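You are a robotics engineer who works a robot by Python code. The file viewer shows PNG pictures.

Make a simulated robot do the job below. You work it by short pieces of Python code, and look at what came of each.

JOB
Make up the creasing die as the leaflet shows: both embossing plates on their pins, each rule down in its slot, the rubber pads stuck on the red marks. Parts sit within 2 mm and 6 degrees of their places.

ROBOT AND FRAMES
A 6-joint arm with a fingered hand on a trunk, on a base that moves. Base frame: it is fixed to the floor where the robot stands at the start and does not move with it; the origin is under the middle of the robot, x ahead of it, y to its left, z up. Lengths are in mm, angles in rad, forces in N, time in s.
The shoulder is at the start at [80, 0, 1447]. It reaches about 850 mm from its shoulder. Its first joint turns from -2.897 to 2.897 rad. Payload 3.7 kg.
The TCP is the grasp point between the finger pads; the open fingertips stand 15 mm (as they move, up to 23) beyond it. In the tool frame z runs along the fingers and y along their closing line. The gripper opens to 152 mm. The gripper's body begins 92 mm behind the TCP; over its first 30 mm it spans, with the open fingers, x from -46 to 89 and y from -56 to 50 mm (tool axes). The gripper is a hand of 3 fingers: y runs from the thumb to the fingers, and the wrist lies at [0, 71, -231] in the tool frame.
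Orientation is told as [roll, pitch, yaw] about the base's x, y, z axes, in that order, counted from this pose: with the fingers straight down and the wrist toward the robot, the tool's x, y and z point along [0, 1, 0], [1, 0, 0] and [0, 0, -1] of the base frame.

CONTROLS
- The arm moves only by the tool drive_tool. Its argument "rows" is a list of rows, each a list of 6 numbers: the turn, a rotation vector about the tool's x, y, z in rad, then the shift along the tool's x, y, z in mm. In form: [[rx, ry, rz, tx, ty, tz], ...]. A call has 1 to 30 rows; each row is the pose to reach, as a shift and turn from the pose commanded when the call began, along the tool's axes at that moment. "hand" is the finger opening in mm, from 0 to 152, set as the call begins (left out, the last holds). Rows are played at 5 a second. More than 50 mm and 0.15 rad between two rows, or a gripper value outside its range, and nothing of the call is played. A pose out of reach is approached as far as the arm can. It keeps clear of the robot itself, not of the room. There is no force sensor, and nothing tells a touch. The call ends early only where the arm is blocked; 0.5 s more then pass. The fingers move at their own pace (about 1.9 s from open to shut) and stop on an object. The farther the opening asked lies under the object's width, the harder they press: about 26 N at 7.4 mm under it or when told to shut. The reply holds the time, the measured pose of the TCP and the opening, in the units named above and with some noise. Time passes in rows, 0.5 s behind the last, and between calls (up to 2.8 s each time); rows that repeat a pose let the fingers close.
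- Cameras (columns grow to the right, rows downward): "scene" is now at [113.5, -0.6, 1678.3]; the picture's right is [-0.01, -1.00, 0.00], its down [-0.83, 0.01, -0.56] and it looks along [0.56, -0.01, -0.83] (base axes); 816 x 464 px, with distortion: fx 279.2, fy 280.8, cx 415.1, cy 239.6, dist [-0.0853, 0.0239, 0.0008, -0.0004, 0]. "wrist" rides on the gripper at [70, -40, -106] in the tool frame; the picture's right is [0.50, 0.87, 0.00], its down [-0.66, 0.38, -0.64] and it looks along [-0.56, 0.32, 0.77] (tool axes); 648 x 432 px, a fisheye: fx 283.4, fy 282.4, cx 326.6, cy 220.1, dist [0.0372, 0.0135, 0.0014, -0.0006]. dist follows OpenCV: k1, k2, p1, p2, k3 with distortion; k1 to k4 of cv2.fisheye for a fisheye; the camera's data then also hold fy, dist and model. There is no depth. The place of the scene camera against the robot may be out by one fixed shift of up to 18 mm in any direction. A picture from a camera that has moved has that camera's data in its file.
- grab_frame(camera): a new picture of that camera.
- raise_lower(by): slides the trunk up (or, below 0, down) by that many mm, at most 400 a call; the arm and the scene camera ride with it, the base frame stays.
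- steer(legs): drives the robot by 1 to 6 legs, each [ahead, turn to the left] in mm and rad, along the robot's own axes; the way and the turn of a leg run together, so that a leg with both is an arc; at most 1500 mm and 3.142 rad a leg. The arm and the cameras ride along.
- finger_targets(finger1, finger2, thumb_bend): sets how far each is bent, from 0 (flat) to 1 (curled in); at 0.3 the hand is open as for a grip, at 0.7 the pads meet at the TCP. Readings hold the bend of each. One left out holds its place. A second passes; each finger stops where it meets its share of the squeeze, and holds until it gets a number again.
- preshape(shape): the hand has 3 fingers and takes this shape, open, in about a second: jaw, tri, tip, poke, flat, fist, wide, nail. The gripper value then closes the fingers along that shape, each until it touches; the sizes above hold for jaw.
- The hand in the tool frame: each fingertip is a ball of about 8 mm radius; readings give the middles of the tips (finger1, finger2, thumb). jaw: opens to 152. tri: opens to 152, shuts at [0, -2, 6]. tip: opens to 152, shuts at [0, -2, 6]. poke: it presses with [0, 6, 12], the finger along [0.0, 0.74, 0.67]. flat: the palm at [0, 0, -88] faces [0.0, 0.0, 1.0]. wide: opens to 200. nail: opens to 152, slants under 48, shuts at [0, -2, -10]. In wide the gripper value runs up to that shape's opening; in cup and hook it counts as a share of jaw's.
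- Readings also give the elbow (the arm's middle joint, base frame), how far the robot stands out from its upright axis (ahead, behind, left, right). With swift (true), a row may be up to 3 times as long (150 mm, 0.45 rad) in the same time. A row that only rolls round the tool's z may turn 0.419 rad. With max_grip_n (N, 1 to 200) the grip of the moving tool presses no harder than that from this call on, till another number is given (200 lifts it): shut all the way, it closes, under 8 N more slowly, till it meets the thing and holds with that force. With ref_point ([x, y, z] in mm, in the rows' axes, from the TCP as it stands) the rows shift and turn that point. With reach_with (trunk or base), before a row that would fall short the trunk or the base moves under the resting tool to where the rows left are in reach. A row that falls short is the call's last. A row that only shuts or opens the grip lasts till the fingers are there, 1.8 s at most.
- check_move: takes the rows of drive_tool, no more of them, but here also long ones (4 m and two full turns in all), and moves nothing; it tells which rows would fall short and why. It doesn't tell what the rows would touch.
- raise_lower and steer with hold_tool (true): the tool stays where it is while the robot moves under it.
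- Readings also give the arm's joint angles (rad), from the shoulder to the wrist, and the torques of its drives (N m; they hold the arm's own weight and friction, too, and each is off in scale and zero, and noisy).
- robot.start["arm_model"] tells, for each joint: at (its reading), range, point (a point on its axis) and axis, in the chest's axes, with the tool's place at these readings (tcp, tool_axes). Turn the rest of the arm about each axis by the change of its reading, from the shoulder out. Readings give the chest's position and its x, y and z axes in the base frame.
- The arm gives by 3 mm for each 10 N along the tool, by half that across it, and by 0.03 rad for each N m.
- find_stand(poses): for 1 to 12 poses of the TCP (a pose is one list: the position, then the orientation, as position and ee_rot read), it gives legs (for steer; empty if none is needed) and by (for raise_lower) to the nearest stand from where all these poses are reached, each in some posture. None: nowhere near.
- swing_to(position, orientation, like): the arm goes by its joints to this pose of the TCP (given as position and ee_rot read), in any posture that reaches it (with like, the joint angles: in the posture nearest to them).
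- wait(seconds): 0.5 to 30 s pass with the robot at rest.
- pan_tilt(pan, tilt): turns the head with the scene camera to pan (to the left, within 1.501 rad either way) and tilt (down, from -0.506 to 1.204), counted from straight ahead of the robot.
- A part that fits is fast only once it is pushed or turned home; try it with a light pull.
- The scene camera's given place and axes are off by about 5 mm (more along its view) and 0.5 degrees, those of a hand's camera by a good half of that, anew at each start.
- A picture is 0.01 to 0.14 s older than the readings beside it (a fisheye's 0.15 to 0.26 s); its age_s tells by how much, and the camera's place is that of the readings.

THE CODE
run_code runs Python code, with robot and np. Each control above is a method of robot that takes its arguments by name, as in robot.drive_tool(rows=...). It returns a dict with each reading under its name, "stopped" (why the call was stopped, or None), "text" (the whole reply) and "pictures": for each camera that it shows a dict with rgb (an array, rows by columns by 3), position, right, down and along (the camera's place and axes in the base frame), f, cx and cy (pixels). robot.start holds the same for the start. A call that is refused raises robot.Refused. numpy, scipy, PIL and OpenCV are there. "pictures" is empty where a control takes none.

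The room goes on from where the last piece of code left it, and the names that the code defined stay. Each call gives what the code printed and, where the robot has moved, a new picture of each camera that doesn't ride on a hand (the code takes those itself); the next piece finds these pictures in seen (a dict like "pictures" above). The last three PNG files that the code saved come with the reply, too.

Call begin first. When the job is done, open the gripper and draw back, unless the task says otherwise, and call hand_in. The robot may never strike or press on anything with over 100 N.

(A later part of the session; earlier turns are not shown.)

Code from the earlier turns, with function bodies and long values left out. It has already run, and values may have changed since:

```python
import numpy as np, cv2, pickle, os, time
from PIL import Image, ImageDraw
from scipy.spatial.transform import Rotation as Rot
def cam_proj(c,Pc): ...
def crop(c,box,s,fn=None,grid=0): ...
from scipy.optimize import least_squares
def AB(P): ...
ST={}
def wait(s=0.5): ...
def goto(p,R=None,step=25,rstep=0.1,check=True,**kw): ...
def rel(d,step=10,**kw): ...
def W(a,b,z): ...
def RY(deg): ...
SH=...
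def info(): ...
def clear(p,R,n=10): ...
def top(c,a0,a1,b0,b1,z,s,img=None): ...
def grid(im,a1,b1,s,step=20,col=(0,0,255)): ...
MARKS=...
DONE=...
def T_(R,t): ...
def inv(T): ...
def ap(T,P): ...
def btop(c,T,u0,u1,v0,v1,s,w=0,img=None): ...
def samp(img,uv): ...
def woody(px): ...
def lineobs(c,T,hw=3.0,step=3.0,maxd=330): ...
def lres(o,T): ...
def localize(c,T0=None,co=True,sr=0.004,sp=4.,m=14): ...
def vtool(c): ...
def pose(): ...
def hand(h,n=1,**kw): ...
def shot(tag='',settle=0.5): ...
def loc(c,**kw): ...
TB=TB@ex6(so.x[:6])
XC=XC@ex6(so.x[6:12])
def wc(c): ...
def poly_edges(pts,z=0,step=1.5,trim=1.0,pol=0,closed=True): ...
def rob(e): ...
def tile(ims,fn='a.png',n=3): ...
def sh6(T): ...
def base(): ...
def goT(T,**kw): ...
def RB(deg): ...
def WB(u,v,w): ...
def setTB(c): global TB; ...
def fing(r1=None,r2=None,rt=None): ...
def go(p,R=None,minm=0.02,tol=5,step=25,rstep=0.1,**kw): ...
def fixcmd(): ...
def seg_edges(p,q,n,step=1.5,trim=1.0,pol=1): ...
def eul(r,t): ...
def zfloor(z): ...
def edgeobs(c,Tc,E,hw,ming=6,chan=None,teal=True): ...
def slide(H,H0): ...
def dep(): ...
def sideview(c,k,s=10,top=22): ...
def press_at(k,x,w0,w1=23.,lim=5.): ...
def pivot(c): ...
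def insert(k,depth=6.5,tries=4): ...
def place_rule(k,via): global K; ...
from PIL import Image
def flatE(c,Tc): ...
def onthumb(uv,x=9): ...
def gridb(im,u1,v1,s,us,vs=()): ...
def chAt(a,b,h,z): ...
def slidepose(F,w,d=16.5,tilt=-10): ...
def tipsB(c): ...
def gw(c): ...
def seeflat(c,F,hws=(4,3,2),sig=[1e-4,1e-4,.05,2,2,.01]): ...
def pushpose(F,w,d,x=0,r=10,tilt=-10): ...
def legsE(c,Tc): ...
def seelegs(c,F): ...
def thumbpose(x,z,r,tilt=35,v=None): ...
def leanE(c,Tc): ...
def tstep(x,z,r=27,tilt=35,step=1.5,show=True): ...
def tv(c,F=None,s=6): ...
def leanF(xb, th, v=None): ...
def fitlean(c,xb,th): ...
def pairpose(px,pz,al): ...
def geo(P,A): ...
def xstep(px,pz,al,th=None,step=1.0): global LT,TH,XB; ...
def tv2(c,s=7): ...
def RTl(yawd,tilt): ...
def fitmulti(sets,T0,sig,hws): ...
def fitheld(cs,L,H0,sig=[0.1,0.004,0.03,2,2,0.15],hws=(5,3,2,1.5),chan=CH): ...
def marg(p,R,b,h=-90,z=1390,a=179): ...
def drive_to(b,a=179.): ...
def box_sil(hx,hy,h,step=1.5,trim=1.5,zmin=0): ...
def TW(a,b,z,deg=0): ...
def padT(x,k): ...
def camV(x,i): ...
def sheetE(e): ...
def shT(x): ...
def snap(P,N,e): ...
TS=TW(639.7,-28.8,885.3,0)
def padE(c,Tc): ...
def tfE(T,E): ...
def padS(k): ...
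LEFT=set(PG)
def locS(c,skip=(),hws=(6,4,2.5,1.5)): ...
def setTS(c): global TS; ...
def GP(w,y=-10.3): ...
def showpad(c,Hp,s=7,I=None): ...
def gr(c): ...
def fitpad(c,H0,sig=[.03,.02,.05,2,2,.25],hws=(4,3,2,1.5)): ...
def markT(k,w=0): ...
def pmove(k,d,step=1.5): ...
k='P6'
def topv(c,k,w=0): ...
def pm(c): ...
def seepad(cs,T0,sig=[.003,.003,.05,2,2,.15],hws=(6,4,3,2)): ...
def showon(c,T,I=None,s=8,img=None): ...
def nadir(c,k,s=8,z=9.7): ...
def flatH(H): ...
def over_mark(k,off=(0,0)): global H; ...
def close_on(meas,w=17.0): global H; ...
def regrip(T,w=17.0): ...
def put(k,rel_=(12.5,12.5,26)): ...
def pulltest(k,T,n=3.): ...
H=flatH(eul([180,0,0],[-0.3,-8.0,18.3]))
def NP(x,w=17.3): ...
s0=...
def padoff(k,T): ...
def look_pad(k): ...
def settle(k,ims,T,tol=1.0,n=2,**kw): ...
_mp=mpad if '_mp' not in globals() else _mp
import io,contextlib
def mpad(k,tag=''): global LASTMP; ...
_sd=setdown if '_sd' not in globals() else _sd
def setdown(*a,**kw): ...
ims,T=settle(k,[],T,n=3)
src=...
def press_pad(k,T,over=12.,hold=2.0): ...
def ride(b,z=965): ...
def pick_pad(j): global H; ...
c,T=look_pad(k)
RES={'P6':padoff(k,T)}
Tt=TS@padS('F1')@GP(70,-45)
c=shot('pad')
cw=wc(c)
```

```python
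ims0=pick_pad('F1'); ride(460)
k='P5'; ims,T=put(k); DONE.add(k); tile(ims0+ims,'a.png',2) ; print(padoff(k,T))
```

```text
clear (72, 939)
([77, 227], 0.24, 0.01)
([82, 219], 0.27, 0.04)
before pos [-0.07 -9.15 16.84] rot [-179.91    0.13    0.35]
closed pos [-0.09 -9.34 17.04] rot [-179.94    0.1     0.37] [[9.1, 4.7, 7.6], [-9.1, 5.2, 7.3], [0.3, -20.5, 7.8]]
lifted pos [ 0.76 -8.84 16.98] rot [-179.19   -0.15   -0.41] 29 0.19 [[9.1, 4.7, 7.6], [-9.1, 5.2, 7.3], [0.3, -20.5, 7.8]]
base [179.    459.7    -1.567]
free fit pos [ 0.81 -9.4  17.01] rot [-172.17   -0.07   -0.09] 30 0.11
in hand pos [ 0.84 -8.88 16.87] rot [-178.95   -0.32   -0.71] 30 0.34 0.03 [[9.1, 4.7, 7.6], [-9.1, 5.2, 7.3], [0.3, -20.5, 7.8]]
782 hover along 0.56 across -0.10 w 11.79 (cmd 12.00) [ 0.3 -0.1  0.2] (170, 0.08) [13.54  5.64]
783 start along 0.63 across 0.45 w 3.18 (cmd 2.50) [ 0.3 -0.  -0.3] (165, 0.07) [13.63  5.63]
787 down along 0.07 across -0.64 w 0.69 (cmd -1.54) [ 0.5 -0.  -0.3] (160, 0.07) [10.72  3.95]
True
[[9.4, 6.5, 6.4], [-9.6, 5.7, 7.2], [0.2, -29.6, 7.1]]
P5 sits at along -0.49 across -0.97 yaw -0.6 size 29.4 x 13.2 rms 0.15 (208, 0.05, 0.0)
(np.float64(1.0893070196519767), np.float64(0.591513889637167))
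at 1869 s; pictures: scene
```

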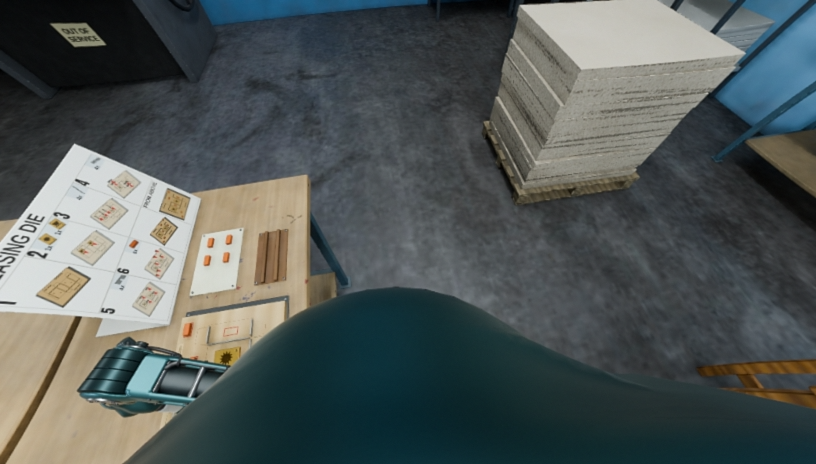

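```python
OFF=(0.1,-0.25)
def small(ims,fn='a.png',n=3,f=0.7):
    ims=[Image.fromarray(i) if isinstance(i,np.ndarray) else i for i in ims]; tile([i.resize((int(i.width*f),int(i.height*f)),Image.LANCZOS) for i in ims],fn,n)
ims,T=settle(k,ims,T,tol=0.95,n=3); print(padoff(k,T))
if padoff(k,T)[0]<1.0:
    im=press_pad(k,T); c,T=look_pad(k); RES[k]=padoff(k,T); ims+=[im,topv(c,k)]
small(ims0[1:]+ims)
```

```text
before pos [ 0.89 -9.71 16.84] rot [-179.76   -0.01   -0.04]
closed pos [ 0.72 -9.53 17.3 ] rot [-179.74   -0.03   -0.02] [[9.2, 5.1, 6.3], [-9.5, 4.9, 7.4], [-0.3, -21.0, 8.0]]
free fit pos [-0.25 -8.98 16.93] rot [-175.49   -0.29    0.02] 28 0.09
in hand pos [-0.42 -8.6  17.17] rot [-179.23   -0.64   -0.36] 28 0.25 0.04 [[9.2, 5.1, 6.3], [-9.5, 4.9, 7.4], [-0.3, -21.0, 8.0]]
794 hover along -0.02 across 0.36 w 12.38 (cmd 12.00) [ 0.2 -0.   0.2] (169, 0.08) [13.69  5.54]
795 start along 0.74 across -0.03 w 2.43 (cmd 2.50) [ 0.2 -0.   0.2] (169, 0.07) [13.56  5.62]
799 down along 0.24 across -0.02 w 0.25 (cmd -0.77) [ 0.3 -0.   0.2] (164, 0.07) [12.73  4.8 ]
True
[[12.3, 6.3, 6.2], [-12.3, 7.4, 7.7], [-0.1, -27.1, 6.6]]
P5 sits at along -0.26 across 0.23 yaw 0.0 size 29.3 x 14.0 rms 0.15 (199, 0.06, 0.0)
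(np.float64(0.35141684176461746), np.float64(0.04818225943665711))
 press cmd 26.0 [ 0.1 -1.5 27. ] [ 0.26 -0.14]
reading is 5.6 mm off the command
 press cmd 20.4 [-0.1 -1.4 26.4] [-3.82 -2.99]
reading is 11.7 mm off the command
 press cmd 14.4 [ 0.  -1.5 26.2] [-7.32 -5.32]
P5 sits at along -0.14 across 0.16 yaw -0.1 size 29.2 x 14.1 rms 0.21 (213, 0.05, 0.0)
at 1910 s; pictures: scene, a.png
```

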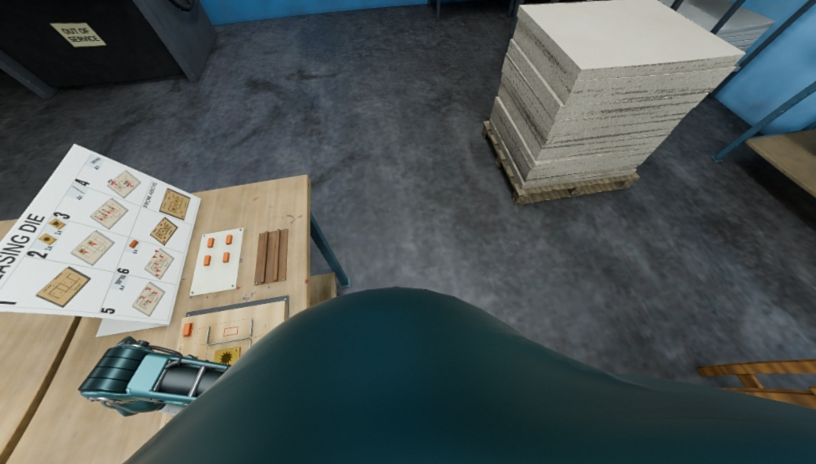

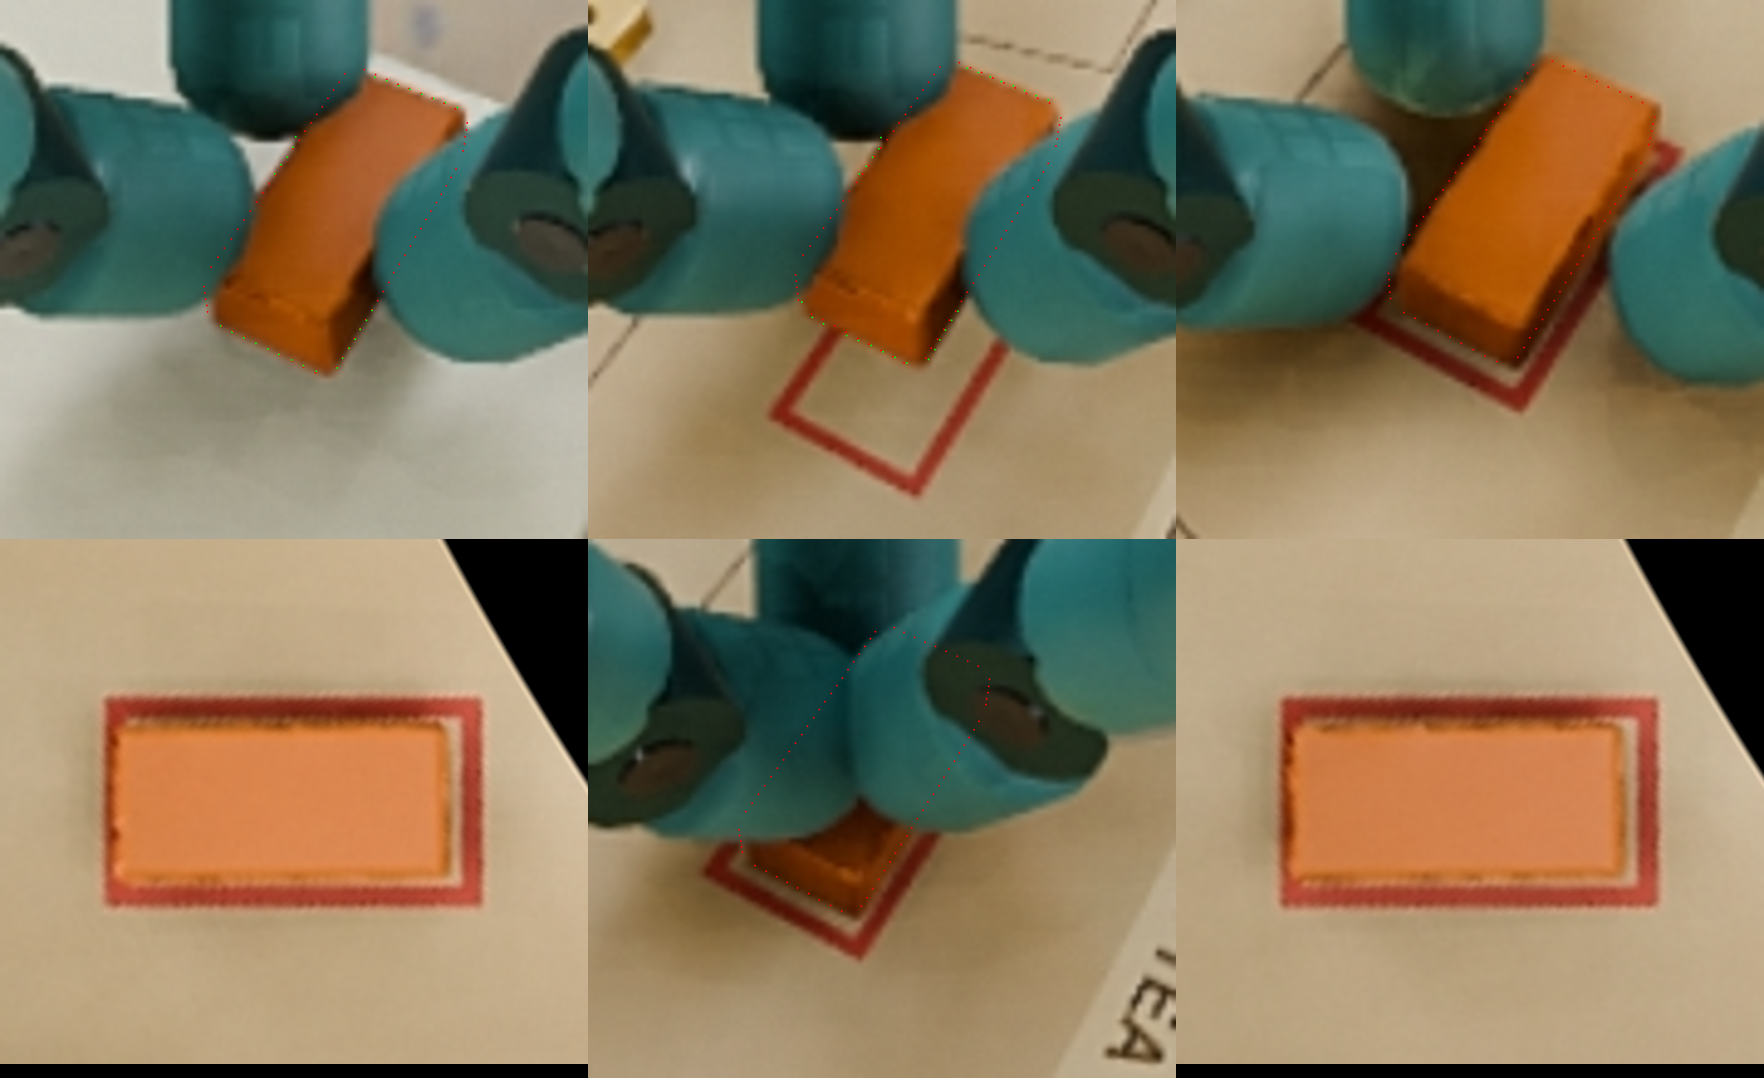

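```python
def do_pad(j,bj,k,bk,**kw):
    global ims,ims0,T
    ride(bj); ims0=pick_pad(j); ride(bk)
    ims,T=put(k,**kw); DONE.add(k); print(padoff(k,T))
    ims,T=settle(k,ims,T,tol=0.95,n=2,**kw)
    if padoff(k,T)[0]<0.95 and padoff(k,T)[1]<3:
        im=press_pad(k,T); c,T=look_pad(k); RES[k]=padoff(k,T); ims+=[im,topv(c,k)]
    small(ims0[1:]+ims)
do_pad('N2',300,'P2',570); print(RES); info()
```

```text
base [180.3   300.8    -1.567]
clear (116, 939)
([92, 221], 0.24, 0.0)
([84, 202], 0.2, 0.02)
before pos [-0.17 -8.97 17.11] rot [179.76   0.13   0.16]
closed pos [-0.26 -8.96 17.02] rot [179.74   0.12   0.16] [[9.2, 4.1, 5.1], [-9.2, 5.0, 6.4], [-0.1, -20.5, 8.2]]
lifted pos [ 0.81 -8.7  16.83] rot [-179.19   -0.52   -0.47] 29 0.21 [[9.2, 4.1, 5.1], [-9.2, 5.0, 6.4], [-0.1, -20.5, 8.2]]
base [178.6   567.4    -1.566]
free fit pos [ 1.02 -9.16 16.55] rot [-174.37   -0.29   -0.47] 30 0.09
in hand pos [ 0.91 -8.82 16.66] rot [-179.12   -0.61   -0.5 ] 28 0.24 0.0 [[9.2, 4.1, 5.1], [-9.2, 5.0, 6.4], [-0.1, -20.5, 8.2]]
815 hover along 0.34 across -0.12 w 12.34 (cmd 12.00) [-0.1  0.1 -0.1] (99, 0.03) [7.58 5.22]
816 start along -0.00 across -0.81 w 1.42 (cmd 2.50) [-0.1  0.2 -0.1] (94, 0.04) [7.46 5.05]
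820 down along 0.08 across -0.50 w 0.69 (cmd -0.02) [-0.1  0.2 -0.1] (93, 0.04) [7.31 4.38]
True
[[11.7, 7.1, 6.4], [-12.0, 7.3, 6.5], [0.4, -26.9, 7.0]]
P2 sits at along -1.04 across 0.09 yaw -0.4 size 29.3 x 13.3 rms 0.14 (73, 0.03, 0.0)
(np.float64(1.040830681598215), np.float64(0.35420805153072693))
before pos [-10.32  -9.75  16.96] rot [179.9    0.14  -0.03]
closed pos [-4.66 -9.37 17.34] rot [179.95   0.14  -0.03] [[9.8, 5.9, 7.1], [-9.1, 4.8, 6.3], [0.9, -21.5, 7.8]]
free fit pos [ 4.93 -8.31 16.58] rot [179.47  -0.63  -1.66] 34 0.21
in hand pos [ 4.62 -8.34 17.08] rot [-179.61   -1.1    -0.39] 34 0.43 0.03 [[9.8, 5.9, 7.1], [-9.1, 4.8, 6.3], [0.9, -21.5, 7.8]]
831 hover along -2.05 across 0.32 w 12.97 (cmd 12.00) [0.  0.1 0.2] (31, 0.04) [7.37 5.13]
832 start along 0.09 across 0.60 w 2.40 (cmd 2.50) [0.  0.1 0.2] (33, 0.03) [7.26 5.3 ]
840 down along 0.13 across 0.01 w 0.16 (cmd 0.36) [-0.   0.1  0.2] (90, 0.03) [6.38 4.57]
True
[[11.6, 6.4, 6.1], [-11.6, 7.1, 5.8], [0.1, -26.7, 5.4]]
P2 sits at along -1.19 across 0.17 yaw -0.1 size 29.0 x 13.7 rms 0.38 (65, 0.03, 0.0)
before pos [ 0.43 -9.14 17.15] rot [179.93   0.05  -0.03]
closed pos [ 0.42 -8.99 17.36] rot [179.92   0.06  -0.04] [[8.9, 4.4, 5.8], [-9.1, 5.1, 6.5], [-0.1, -20.6, 7.4]]
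free fit pos [ 0.19 -8.65 16.63] rot [-177.54   -0.52   -0.54] 28 0.11
in hand pos [-0.06 -8.44 17.05] rot [-179.28   -1.03   -0.3 ] 28 0.25 0.0 [[8.9, 4.4, 5.8], [-9.1, 5.1, 6.5], [-0.1, -20.6, 7.4]]
848 hover along 0.31 across 0.29 w 11.98 (cmd 12.00) [-0.1  0.1  0.2] (96, 0.03) [7.62 5.29]
849 start along -0.14 across -1.30 w 2.31 (cmd 2.50) [-0.1  0.1  0.2] (95, 0.05) [7.87 5.21]
851 down along 0.09 across -0.11 w 0.41 (cmd 0.24) [-0.   0.1  0.2] (93, 0.04) [7.38 4.96]
True
[[11.7, 7.0, 5.9], [-12.6, 6.9, 6.7], [-0.2, -27.2, 6.4]]
P2 sits at along -0.08 across 1.12 yaw 0.1 size 29.3 x 13.5 rms 0.18 (73, 0.04, 0.0)
{'P6': (np.float64(0.751517612312273), np.float64(0.16342621463784351)), 'P5': (np.float64(0.20908292384386698), np.float64(0.09215992663399424))}
tcp [478.6 384.6 943.8] rp [0.    0.001] yawT -179.8 q [-1.15 -0.04  0.    2.25  0.27 -1.56  2.8 ] grip 21.1 t 2009.7
at 2010 s; pictures: scene, a.png
```

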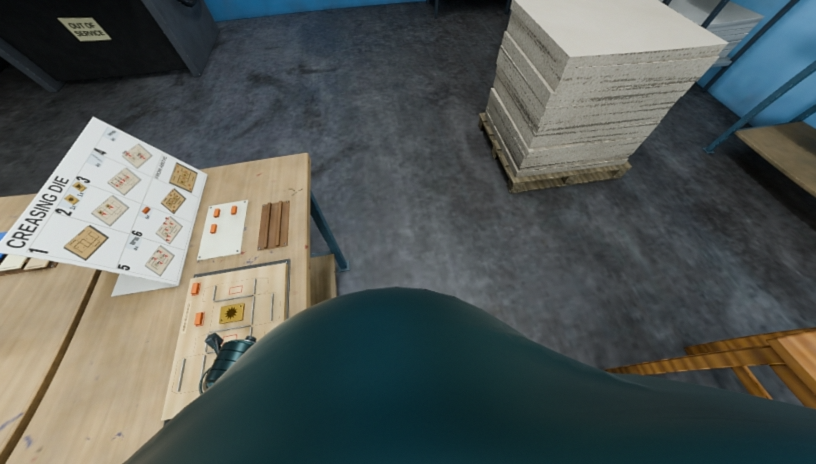

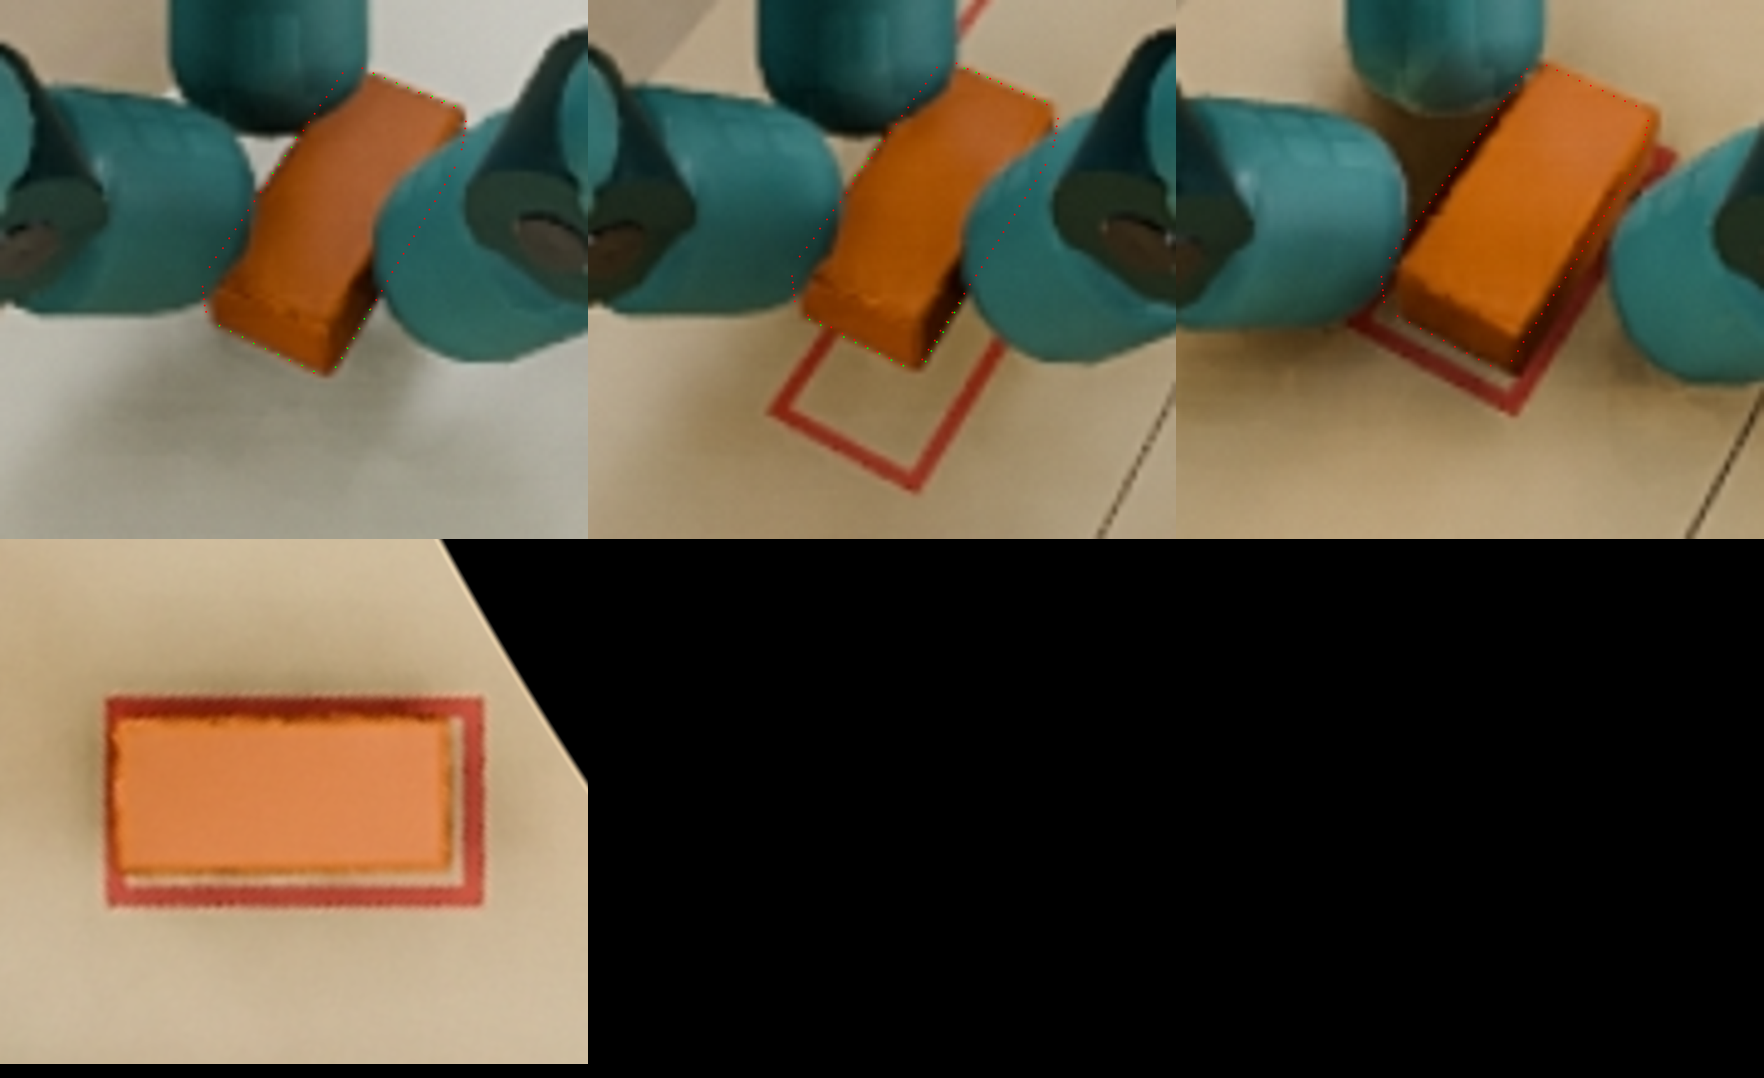

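```python
def loc(c,**kw):
    T0=inv(TB)@c['cmd']@XC; best=None
    for opt in (dict(co=False),dict(co=True,m=5),dict(co=True,m=14)):
        d=dict(c)
        with contextlib.redirect_stdout(io.StringIO()): T=localize(d,T0=T0,**opt)
        if T is None: continue
        sc=d['fit'][0]*(1-d['fit'][2])*(1.0 if best is None else 0.9)
        if best is None or sc>best[0]: best=(sc,d)
        if d['fit'][0]>140: break
    if best is None: raise Exception('no fix')
    for key in ('T','o','fit','cov'): c[key]=best[1][key]
    return c['T']
for i in range(825,833):
    cc=dict(SH[i]); old=cc.get('fit'); print(i,cc['tag'],old)
k='P2'
ims,T=settle(k,ims,T,tol=0.9,n=3); print(padoff(k,T))
if padoff(k,T)[0]<1.0:
    im=press_pad(k,T); c,T=look_pad(k); RES[k]=padoff(k,T); ims+=[im,topv(c,k)]
small(ims)
```

```text
825 re (24, 0.03, 0.0)
826 re (73, 0.03, 0.0)
827 re (24, 0.03, 0.04)
828 re (74, 0.03, 0.0)
829 re (88, 0.04, 0.0)
830 over (30, 0.05, 0.0)
831 mp (31, 0.04, 0.0)
832 mp (33, 0.03, 0.0)
before pos [ 0.26 -9.85 17.53] rot [179.96  -0.07  -0.21]
closed pos [  0.21 -10.    17.49] rot [179.95  -0.06  -0.21] [[9.3, 5.6, 6.2], [-8.4, 4.8, 7.0], [-0.4, -21.0, 8.3]]
free fit pos [ 0.05 -8.57 16.45] rot [-177.71   -0.77   -0.65] 29 0.15
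in hand pos [-0.33 -8.31 17.1 ] rot [-179.31   -1.34   -0.29] 28 0.3 0.0 [[9.3, 5.6, 6.2], [-8.4, 4.8, 7.0], [-0.4, -21.0, 8.3]]
859 hover along -0.46 across -0.41 w 12.65 (cmd 12.00) [-0.1 -0.   0.2] (96, 0.04) [7.63 5.1 ]
860 start along -0.10 across -0.27 w 2.08 (cmd 2.50) [-0.1 -0.   0.2] (94, 0.04) [7.77 5.21]
863 down along 0.02 across 0.04 w 0.08 (cmd -0.31) [-0.  -0.   0.2] (94, 0.04) [7.1  4.68]
True
[[12.8, 6.7, 5.9], [-12.9, 7.0, 5.8], [-0.7, -27.8, 6.1]]
P2 sits at along 0.21 across 0.29 yaw 0.2 size 29.5 x 13.7 rms 0.21 (73, 0.04, 0.0)
(np.float64(0.35573583684066057), np.float64(0.24637124428111137))
 press cmd 26.0 [ 0.7 -0.7 26.8] [-1.52 -0.97]
reading is 5.6 mm off the command
 press cmd 20.4 [ 0.6 -0.8 26.5] [-3.87 -3.83]
reading is 11.1 mm off the command
 press cmd 14.4 [ 0.6 -0.9 26.3] [-7.03 -6.85]
P2 sits at along 0.11 across 0.23 yaw -0.1 size 29.4 x 13.6 rms 0.19 (70, 0.04, 0.0)
at 2051 s; pictures: scene, a.png
```

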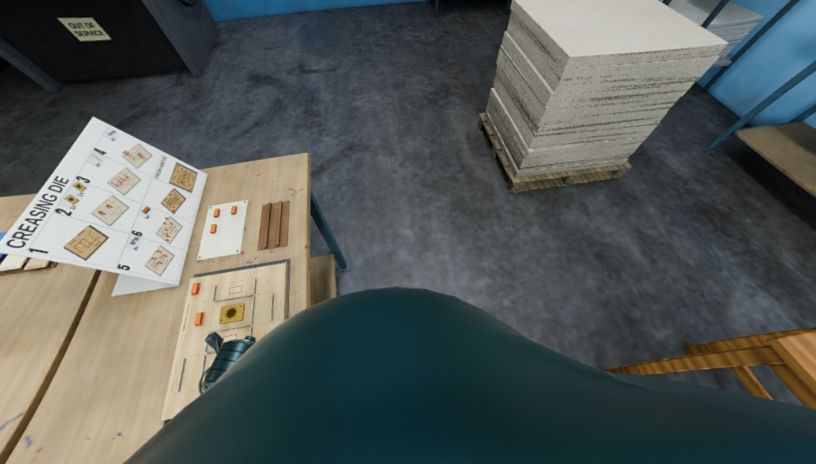

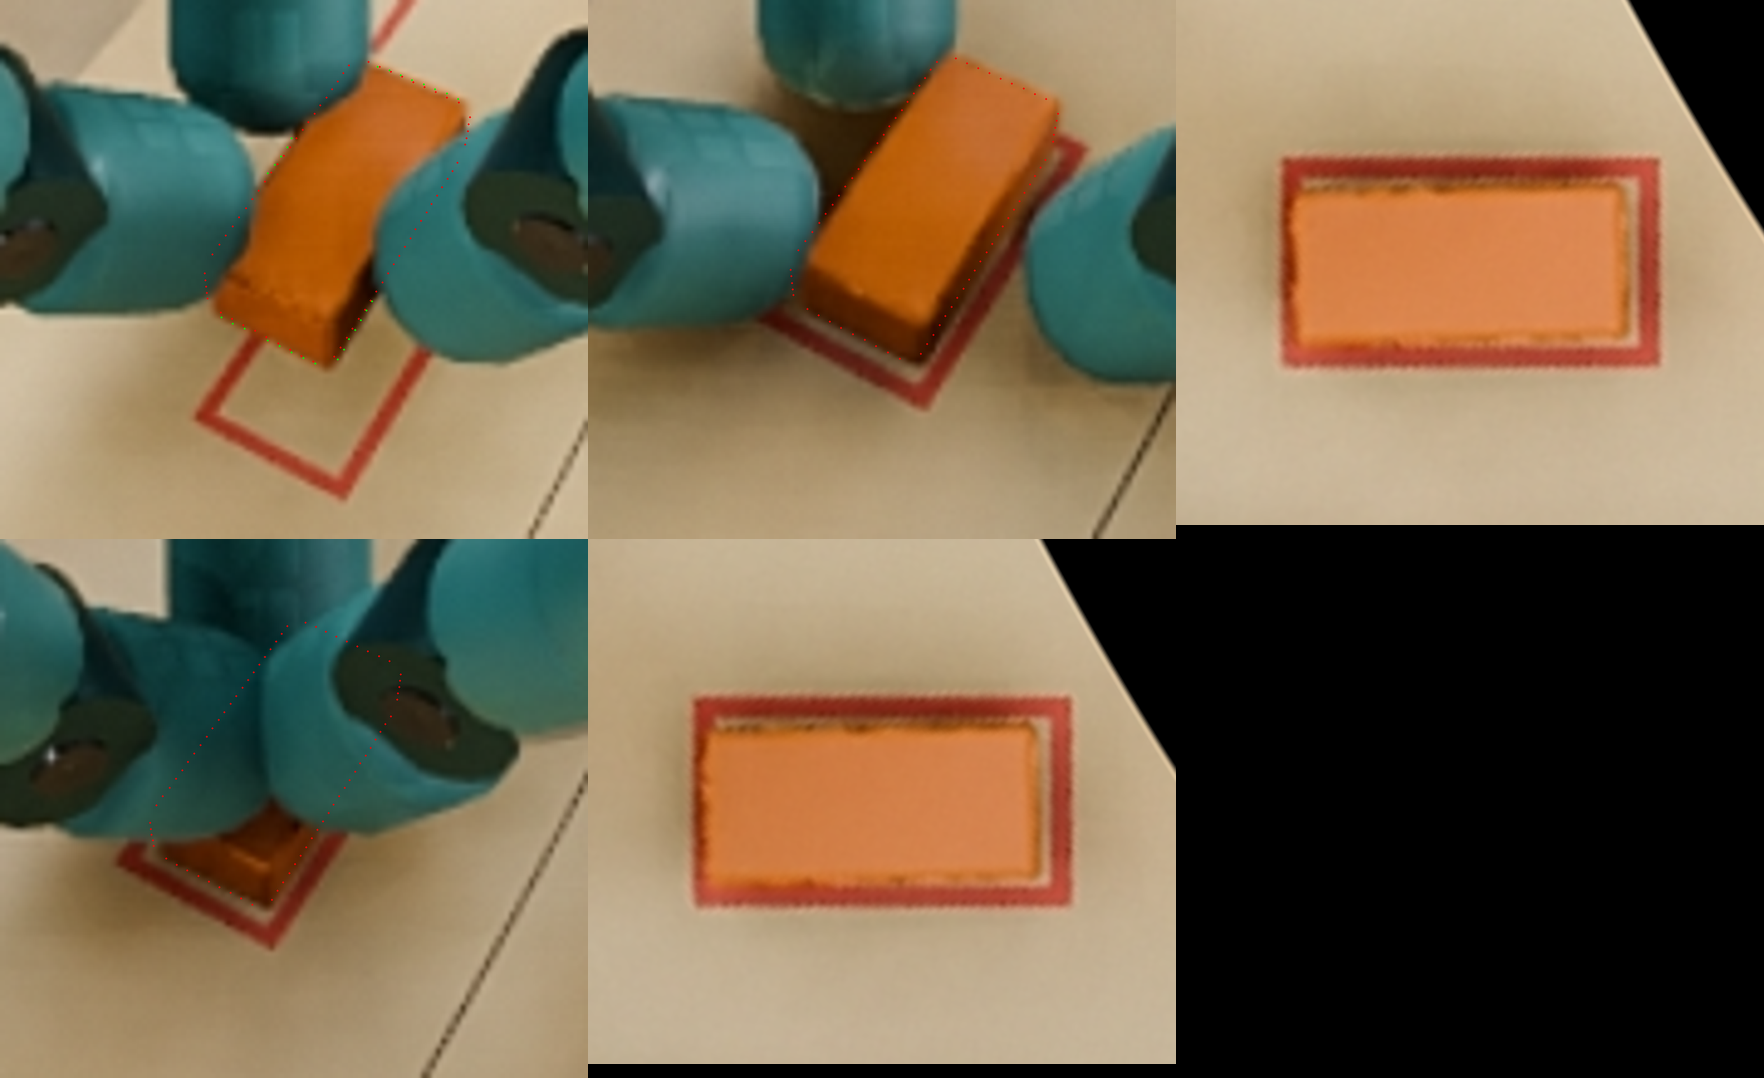

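```python
ride(620); k='P1'; ims=[]; cs=[]
u,v,o=MARKS[k]; R=RB(180)
for Tt in [TB@markT(k)@GP(42,-8.5),TB@markT(k)@GP(22,-8.5),T_(R,WB(u,v,44)+R@np.array([-57,30,0]))]:
    if len(cs)==2: go(pose()[0]+[0,0,20],step=8)
    goT(Tt,step=12); c=shot('p1'); loc(c); print(c['fit'],np.sqrt(np.diag(c['cov'])).round(3),sh6(inv(inv(TB)@c['cmd'])@vtool(c))); cs.append(c)
    if not len(cs)==3: setTB(c)
    im=crop(c,(0,0,648,432),1.5); d=ImageDraw.Draw(im)
    for x,y in c['o']['uv']: d.ellipse([(x+.5)*1.5-1.5,(y+.5)*1.5-1.5,(x+.5)*1.5+1.5,(y+.5)*1.5+1.5],fill=(0,0,255))
    ims.append(im)
tile(ims,'a.png',2); info()
```

```text
base [178.6   619.4    -1.564]
(60, 0.03, 0.0) [0.004 0.003 0.001 0.546 0.552 0.37 ] pos [ 1.48 -0.91 -1.75] rot [-0.13  0.    0.33]
(53, 0.03, 0.0) [0.003 0.003 0.002 0.508 0.463 0.364] pos [-0.04  0.43  0.12] rot [-0.05  0.    0.02]
(26, 0.03, 0.0) [0.004 0.004 0.003 0.6   0.607 0.394] pos [-0.45 -1.41  0.77] rot [ 0.01 -0.01 -0.05]
tcp [452.5 441.7 943.7] rp [0.    0.001] yawT 179.8 q [-1.13 -0.11  0.    2.33  0.27 -1.57  2.81] grip 30.6 t 2064.2
at 2064 s; pictures: scene, a.png
```

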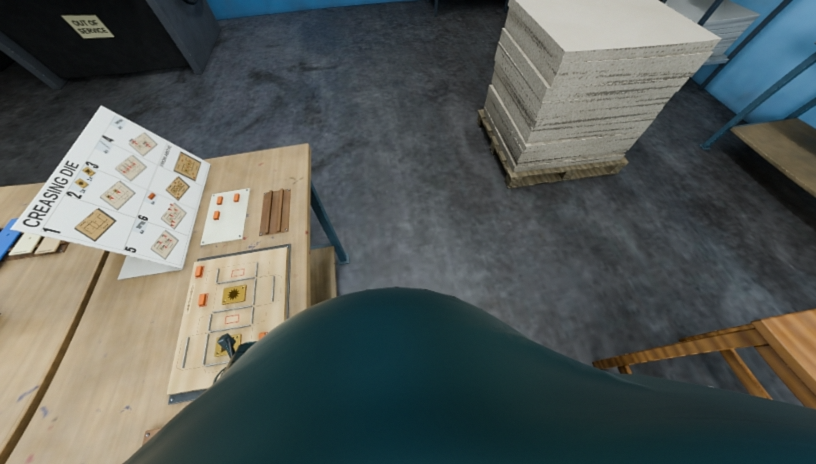

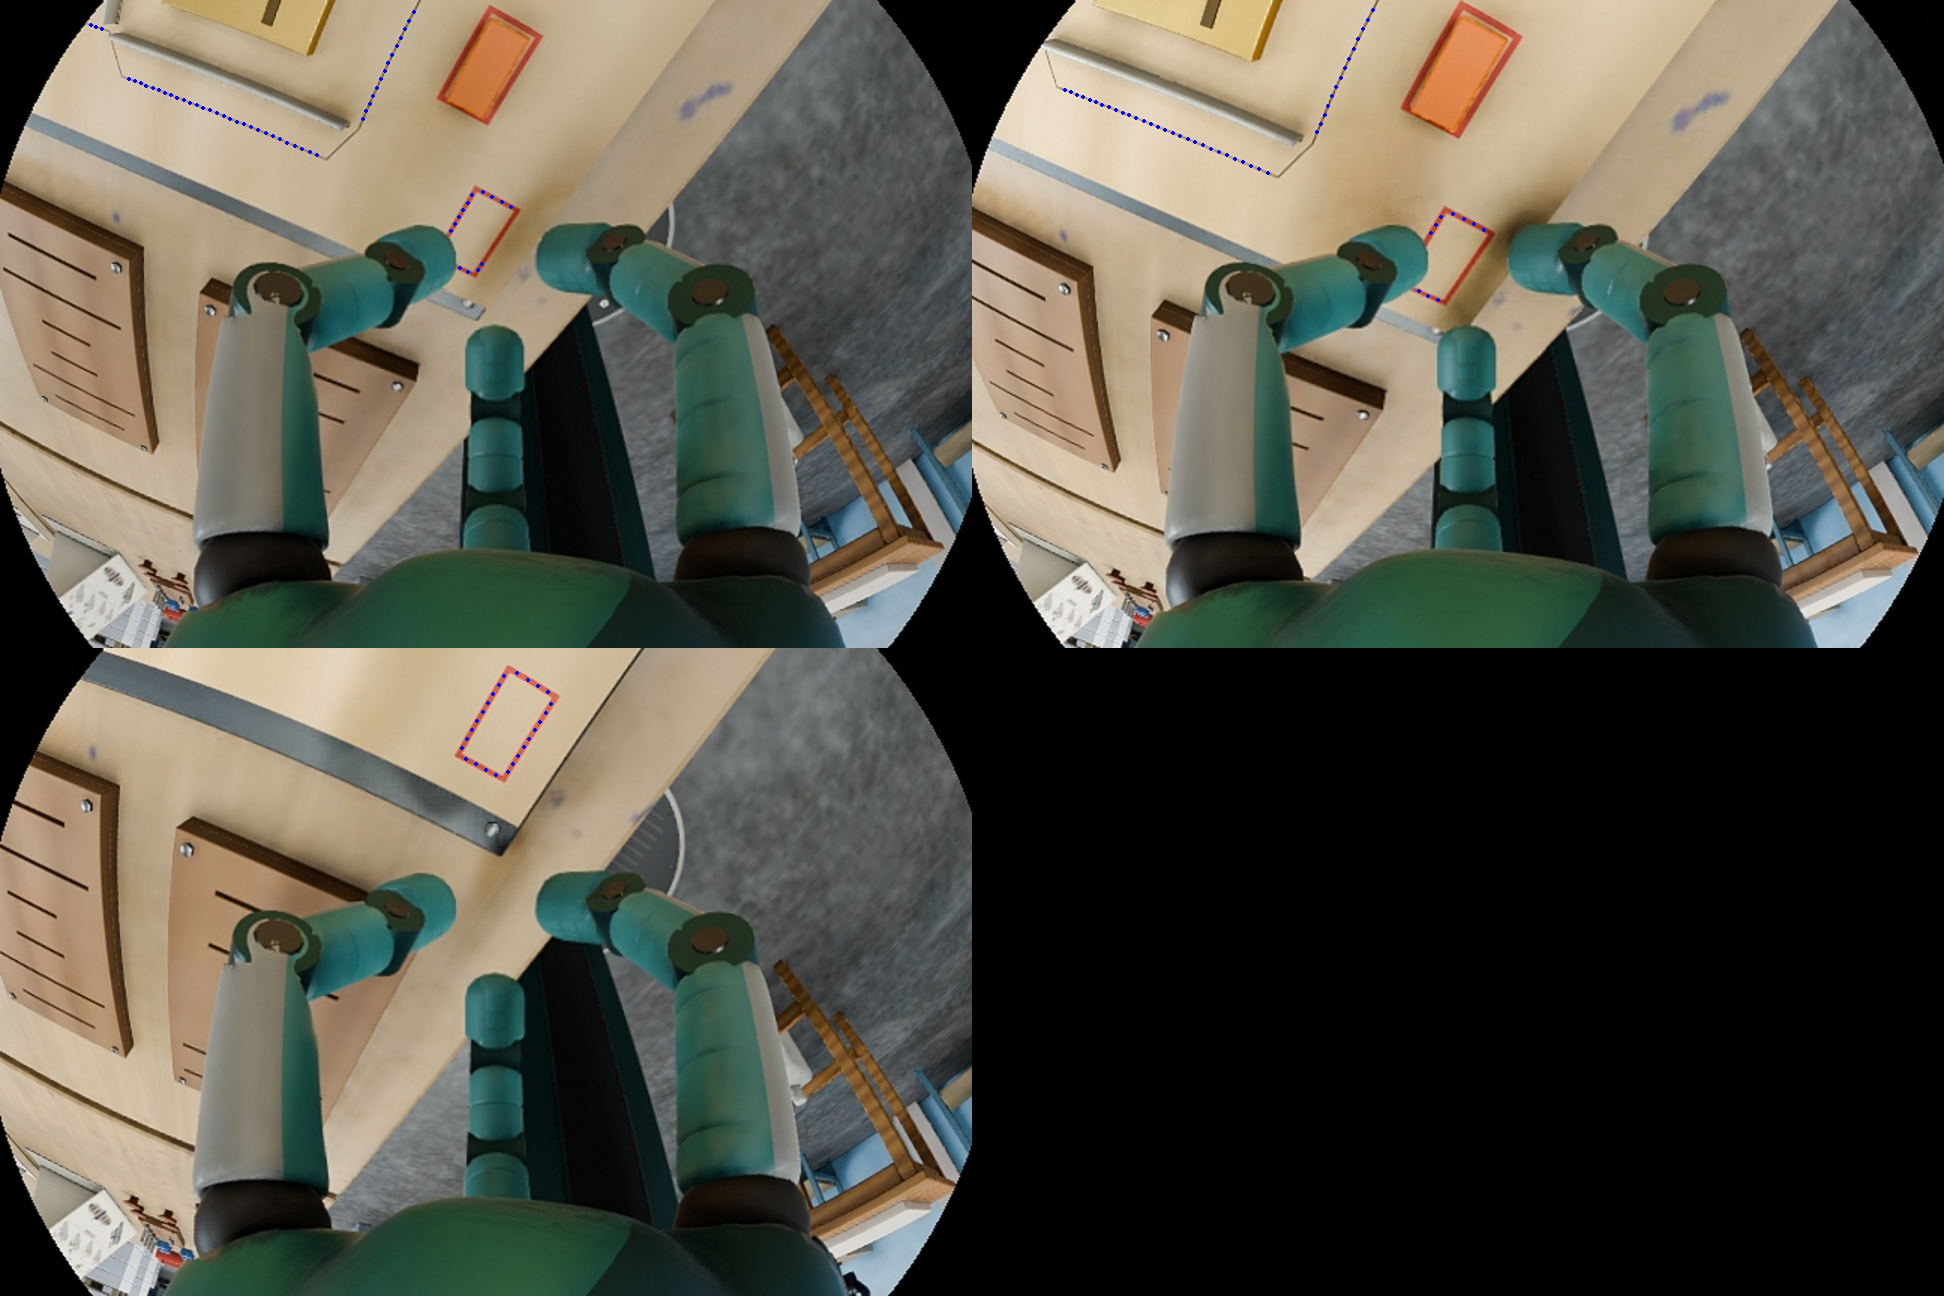

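```python
src='''
ME=np.vstack([tfE(markT(k_),poly_edges([(-17.9,-9.9),(17.9,-9.9),(17.9,9.9),(-17.9,9.9)],z=0,step=2.5,trim=2,pol=1)) for k_ in MARKS])
BE=seg_edges([-132,153,0],[132,153,0],[0,1,0],4,0,-1)
def extraobs(c,T,hw):
    out=[]
    for E,chan in ((ME,(0,1,0)),(BE,(1,0,0))):
        E=E[np.linalg.norm(E[:,:3]-T[:3,3],axis=1)<230]; Pc=ap(inv(T),E[:,:3]) if len(E) else None
        if not len(E): continue
        o=edgeobs(c,inv(T),E,hw,chan=chan,ming=14)
        if not len(o['E']): continue
        pin=samp(c['rgb'],o['uv']-o['n']*1.5); pout=samp(c['rgb'],o['uv']+o['n']*2.2)
        ok=((pin[:,1]<0.40*pin[:,0])&(pin[:,2]>0.5*pin[:,1])&woody(pout)) if chan[1] else (woody(pin)&(pout[:,0]<pout[:,2]*1.15)&(o['uv'][:,1]<330))
        out.append((o['E'][ok,:3],o['uv'][ok],o['n'][ok]))
    return [np.vstack([x[i] for x in out]) for i in range(3)] if out else [np.zeros((0,3)),np.zeros((0,2)),np.zeros((0,2))]
def loc2(c,T0=None,sr=0.003,sp=3.):
    Tp=inv(TB)@c['cmd']@XC if T0 is None else T0; T=Tp.copy(); x=np.zeros(6)
    mk=lambda x:T_(Rot.from_rotvec(x[:3]).as_matrix()@Tp[:3,:3],Tp[:3,3]+x[3:])
    for hw,hp_ in ((3.5,6),(2.2,4),(1.5,2.5),(1.3,1.8)):
        o=lineobs(c,T,hw); P,uv,n=extraobs(c,T,hp_)
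        def r(x):
            Tx=mk(x); return np.r_[lres(o,Tx)*o['sc']*o['w'] if len(o['P']) else [],((cam_proj(c,ap(inv(Tx),P))-uv)*n).sum(1)*0.7 if len(P) else []]
        so=least_squares(lambda x:np.r_[rob(r(x)/max(0.3,hp_/6)),x[:3]/sr,x[3:]/sp],x,x_scale=[.005]*3+[1]*3); x=so.x; T=mk(x)
    e=r(x); c['T']=T; c['o']=o; c['xo']=(P,uv,n,e[len(o['P']):]/0.7); c['fit']=(len(e),round(float(np.median(np.abs(e))*1.48),2),round(float(np.mean(np.abs(e)>1)),2)); c['cov']=np.linalg.inv(so.jac.T@so.jac)
    return T
'''
open('lib22.py','w').write(src); exec(src)
for i in (826,859,863,cs[0]['i'],cs[1]['i'],cs[2]['i'],cs[0]['i']-1):
    cc=dict(SH[i]); T1=cc['T'].copy(); f1=cc['fit']; 
    P,uv,n=extraobs(cc,T1,2.5); e=((cam_proj(cc,ap(inv(T1),P))-uv)*n).sum(1); b=P[:,1]>152
    T2_=loc2(cc,T0=T_(np.eye(3),[1.5,-1.5,1])@T1)
    print(i,cc['tag'],f1,cc['fit'],'marks',(~b).sum(),np.round(np.median(e[~b]),2),'edge',b.sum(),np.round(np.median(e[b]),2) if b.any() else None,((T2_@inv(XC))[:3,3]-(T1@inv(XC))[:3,3]).round(2))
```

```text
826 re (73, 0.03, 0.0) (93, 0.04, 0.0) marks 19 -0.18 edge 1 0.08 [-0.    0.03  0.01]
859 mp (96, 0.04, 0.0) (105, 0.03, 0.0) marks 9 -0.18 edge 0 None [0.01 0.03 0.02]
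863 mp (94, 0.04, 0.0) (101, 0.03, 0.0) marks 7 -0.23 edge 0 None [0.01 0.03 0.02]
872 p1 (60, 0.03, 0.0) (125, 0.04, 0.0) marks 27 -0.13 edge 38 -0.07 [ 0.03  0.04 -0.19]
873 p1 (53, 0.03, 0.0) (122, 0.04, 0.0) marks 30 -0.06 edge 39 -0.06 [ 0.02  0.03 -0.12]
numpy/_core/fromnumeric.py:3860: RuntimeWarning: Mean of empty slice.
  return _methods._mean(a, axis=axis, dtype=dtype,
numpy/_core/_methods.py:144: RuntimeWarning: invalid value encountered in scalar divide
  ret = ret.dtype.type(ret / rcount)
874 p1 (26, 0.03, 0.0) (70, 0.04, 0.0) marks 0 nan edge 43 -0.27 [ 0.07  0.02 -0.2 ]
871 chk (70, 0.04, 0.0) (133, 0.05, 0.0) marks 23 -0.07 edge 40 -0.17 [ 0.02  0.14 -0.19]
at 2064 s; pictures: none, as the robot has not moved
```

```python
src=open('lib22.py').read().replace("(pin[:,1]<0.40*pin[:,0])&(pin[:,2]>0.5*pin[:,1])","(pin[:,1]<0.5*pin[:,0])&(pin[:,2]>0.6*pin[:,1])"); open('lib22.py','w').write(src); exec(src)
loc1=loc
def loc(c):
    loc2(c); a=dict(c)
    if c['fit'][0]<90:
        try:
            d=dict(c); T1=loc1(d); loc2(d,T0=T1)
            if d['fit'][0]*(1-d['fit'][2])>1.15*a['fit'][0]*(1-a['fit'][2]): c.update(d)
        except Exception as e: pass
    if c['fit'][0]<35: raise Exception('poor fix %s'%(c['fit'],))
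    return c['T']
cc=dict(cs[2]); loc(cc); print(cc['fit'],len(cc['xo'][0]))
def press_pad(k,T,over=12.,hold=2.0):
    G=lambda w: TB@T@GP(w,-1.3)
    goT(G(42),step=10); hand(0,max_grip_n=10); c=shot('pp'); loc(c); setTB(c)
    goT(G(30),step=4); c=shot('pp'); loc(c); P=inv(T)@vtool(c); t0=np.array(c['st']['joint torques'])[[1,3]]
    if max(abs(P[0,3]),abs(P[1,3]+1.3))>0.7: setTB(c); goT(G(29),step=2)
    for w in (26,26.4-over/2,26.4-over):
        Tg=G(w); r=goto(Tg[:3,3],Tg[:3,:3],step=1.2)
        c=shot('pp'); loc2(c,T0=T@GP(26.3,-1.3)@XC); P=inv(T)@vtool(c); print(' press cmd %.1f'%w,P[:3,3].round(1),np.array(c['st']['joint torques'])[[1,3]]-t0)
        if r['stopped'] or P[2,3]<24: break
    im=showpad(c,inv(P)); wait(hold)
    if r['stopped']: fixcmd()
    goto(G(28)[:3,3],G(28)[:3,:3],step=2); goT(G(42),step=6); hand(30); return im
k='P1'; do_pad('N3',240,'P1',620); print(RES); info()
```

```text
(90, 0.04, 0.0) 64
base [180.6   241.2    -1.566]
clear (115, 940)
([131, 219], 0.21, 0.01)
([98, 111], 0.17, 0.03)
before pos [-0.6  -8.4  17.32] rot [179.83   0.03   0.06]
closed pos [-0.55 -8.44 17.47] rot [179.87   0.03   0.06] [[8.4, 5.6, 7.2], [-9.3, 6.4, 6.6], [0.5, -21.0, 7.8]]
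reading is 6.0 mm off the command
lifted pos [ 0.64 -8.36 17.06] rot [-179.35   -1.45   -0.43] 29 0.31 [[8.4, 5.6, 7.2], [-9.3, 6.4, 6.6], [0.5, -21.0, 7.8]]
base [176.3   629.4    -1.556]
free fit pos [ 1.24 -8.74 16.04] rot [-176.83   -0.82   -1.09] 30 0.17
in hand pos [ 0.82 -8.44 16.69] rot [-179.19   -1.41   -0.63] 29 0.44 0.0 [[8.4, 5.6, 7.2], [-9.3, 6.4, 6.6], [0.5, -21.0, 7.8]]
reading is 5.4 mm off the command
Traceback (most recent call last):
  File "code172", line 25, in <module>
    k='P1'; do_pad('N3',240,'P1',620); print(RES); info()
            ~~~~~~^^^^^^^^^^^^^^^^^^^
  File "code168", line 4, in do_pad
    ims,T=put(k,**kw); DONE.add(k); print(padoff(k,T))
          ~~~^^^^^^^^
Exception: off by 5.4
at 2096 s; pictures: scene
```

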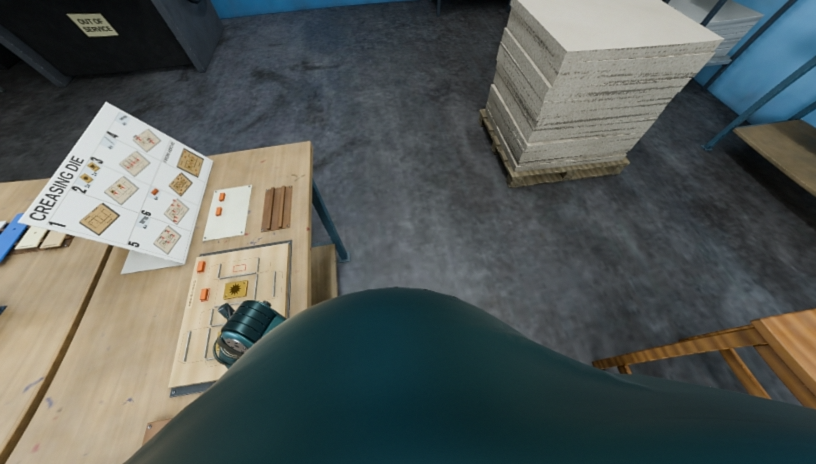

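```python
c=shot('chk'); loc2(c,T0=SH[-2]['T']@T_(np.eye(3),SH[-2]['T'][:3,:3].T@np.array([0,0,-12.]))); print(c['fit'],sh6(inv(markT('P1'))@vtool(c)@H),c['st']['joint torques'],SH[-2]['st']['joint torques'])
print(np.round(np.array(SH[-2]['st']['position'])-SH[-2]['cmd'][:3,3],1))
rel([0,0,14],step=4); fixcmd(); c2=shot('chk'); loc2(c2,T0=T_(np.eye(3),[0,0,14])@c['T']); print(c2['fit']); setTB(c2); print(AB(TB[:3,3]))
small([showpad(c,H),showpad(c2,H)])
```

```text
(122, 0.06, 0.0) pos [-0.44  0.83 11.96] rot [-0.    0.24 -0.29] [-0.56, 6.87, 0.67, 5.14, 0.24, 0.36, -0.09] [-0.57, 7.55, 0.65, 4.89, 0.22, 0.35, -0.11]
[ 2.2  3.9 -1.2]
(131, 0.07, 0.0)
[[594.9 264.2 899.1]]
at 2099 s; pictures: scene, a.png
```

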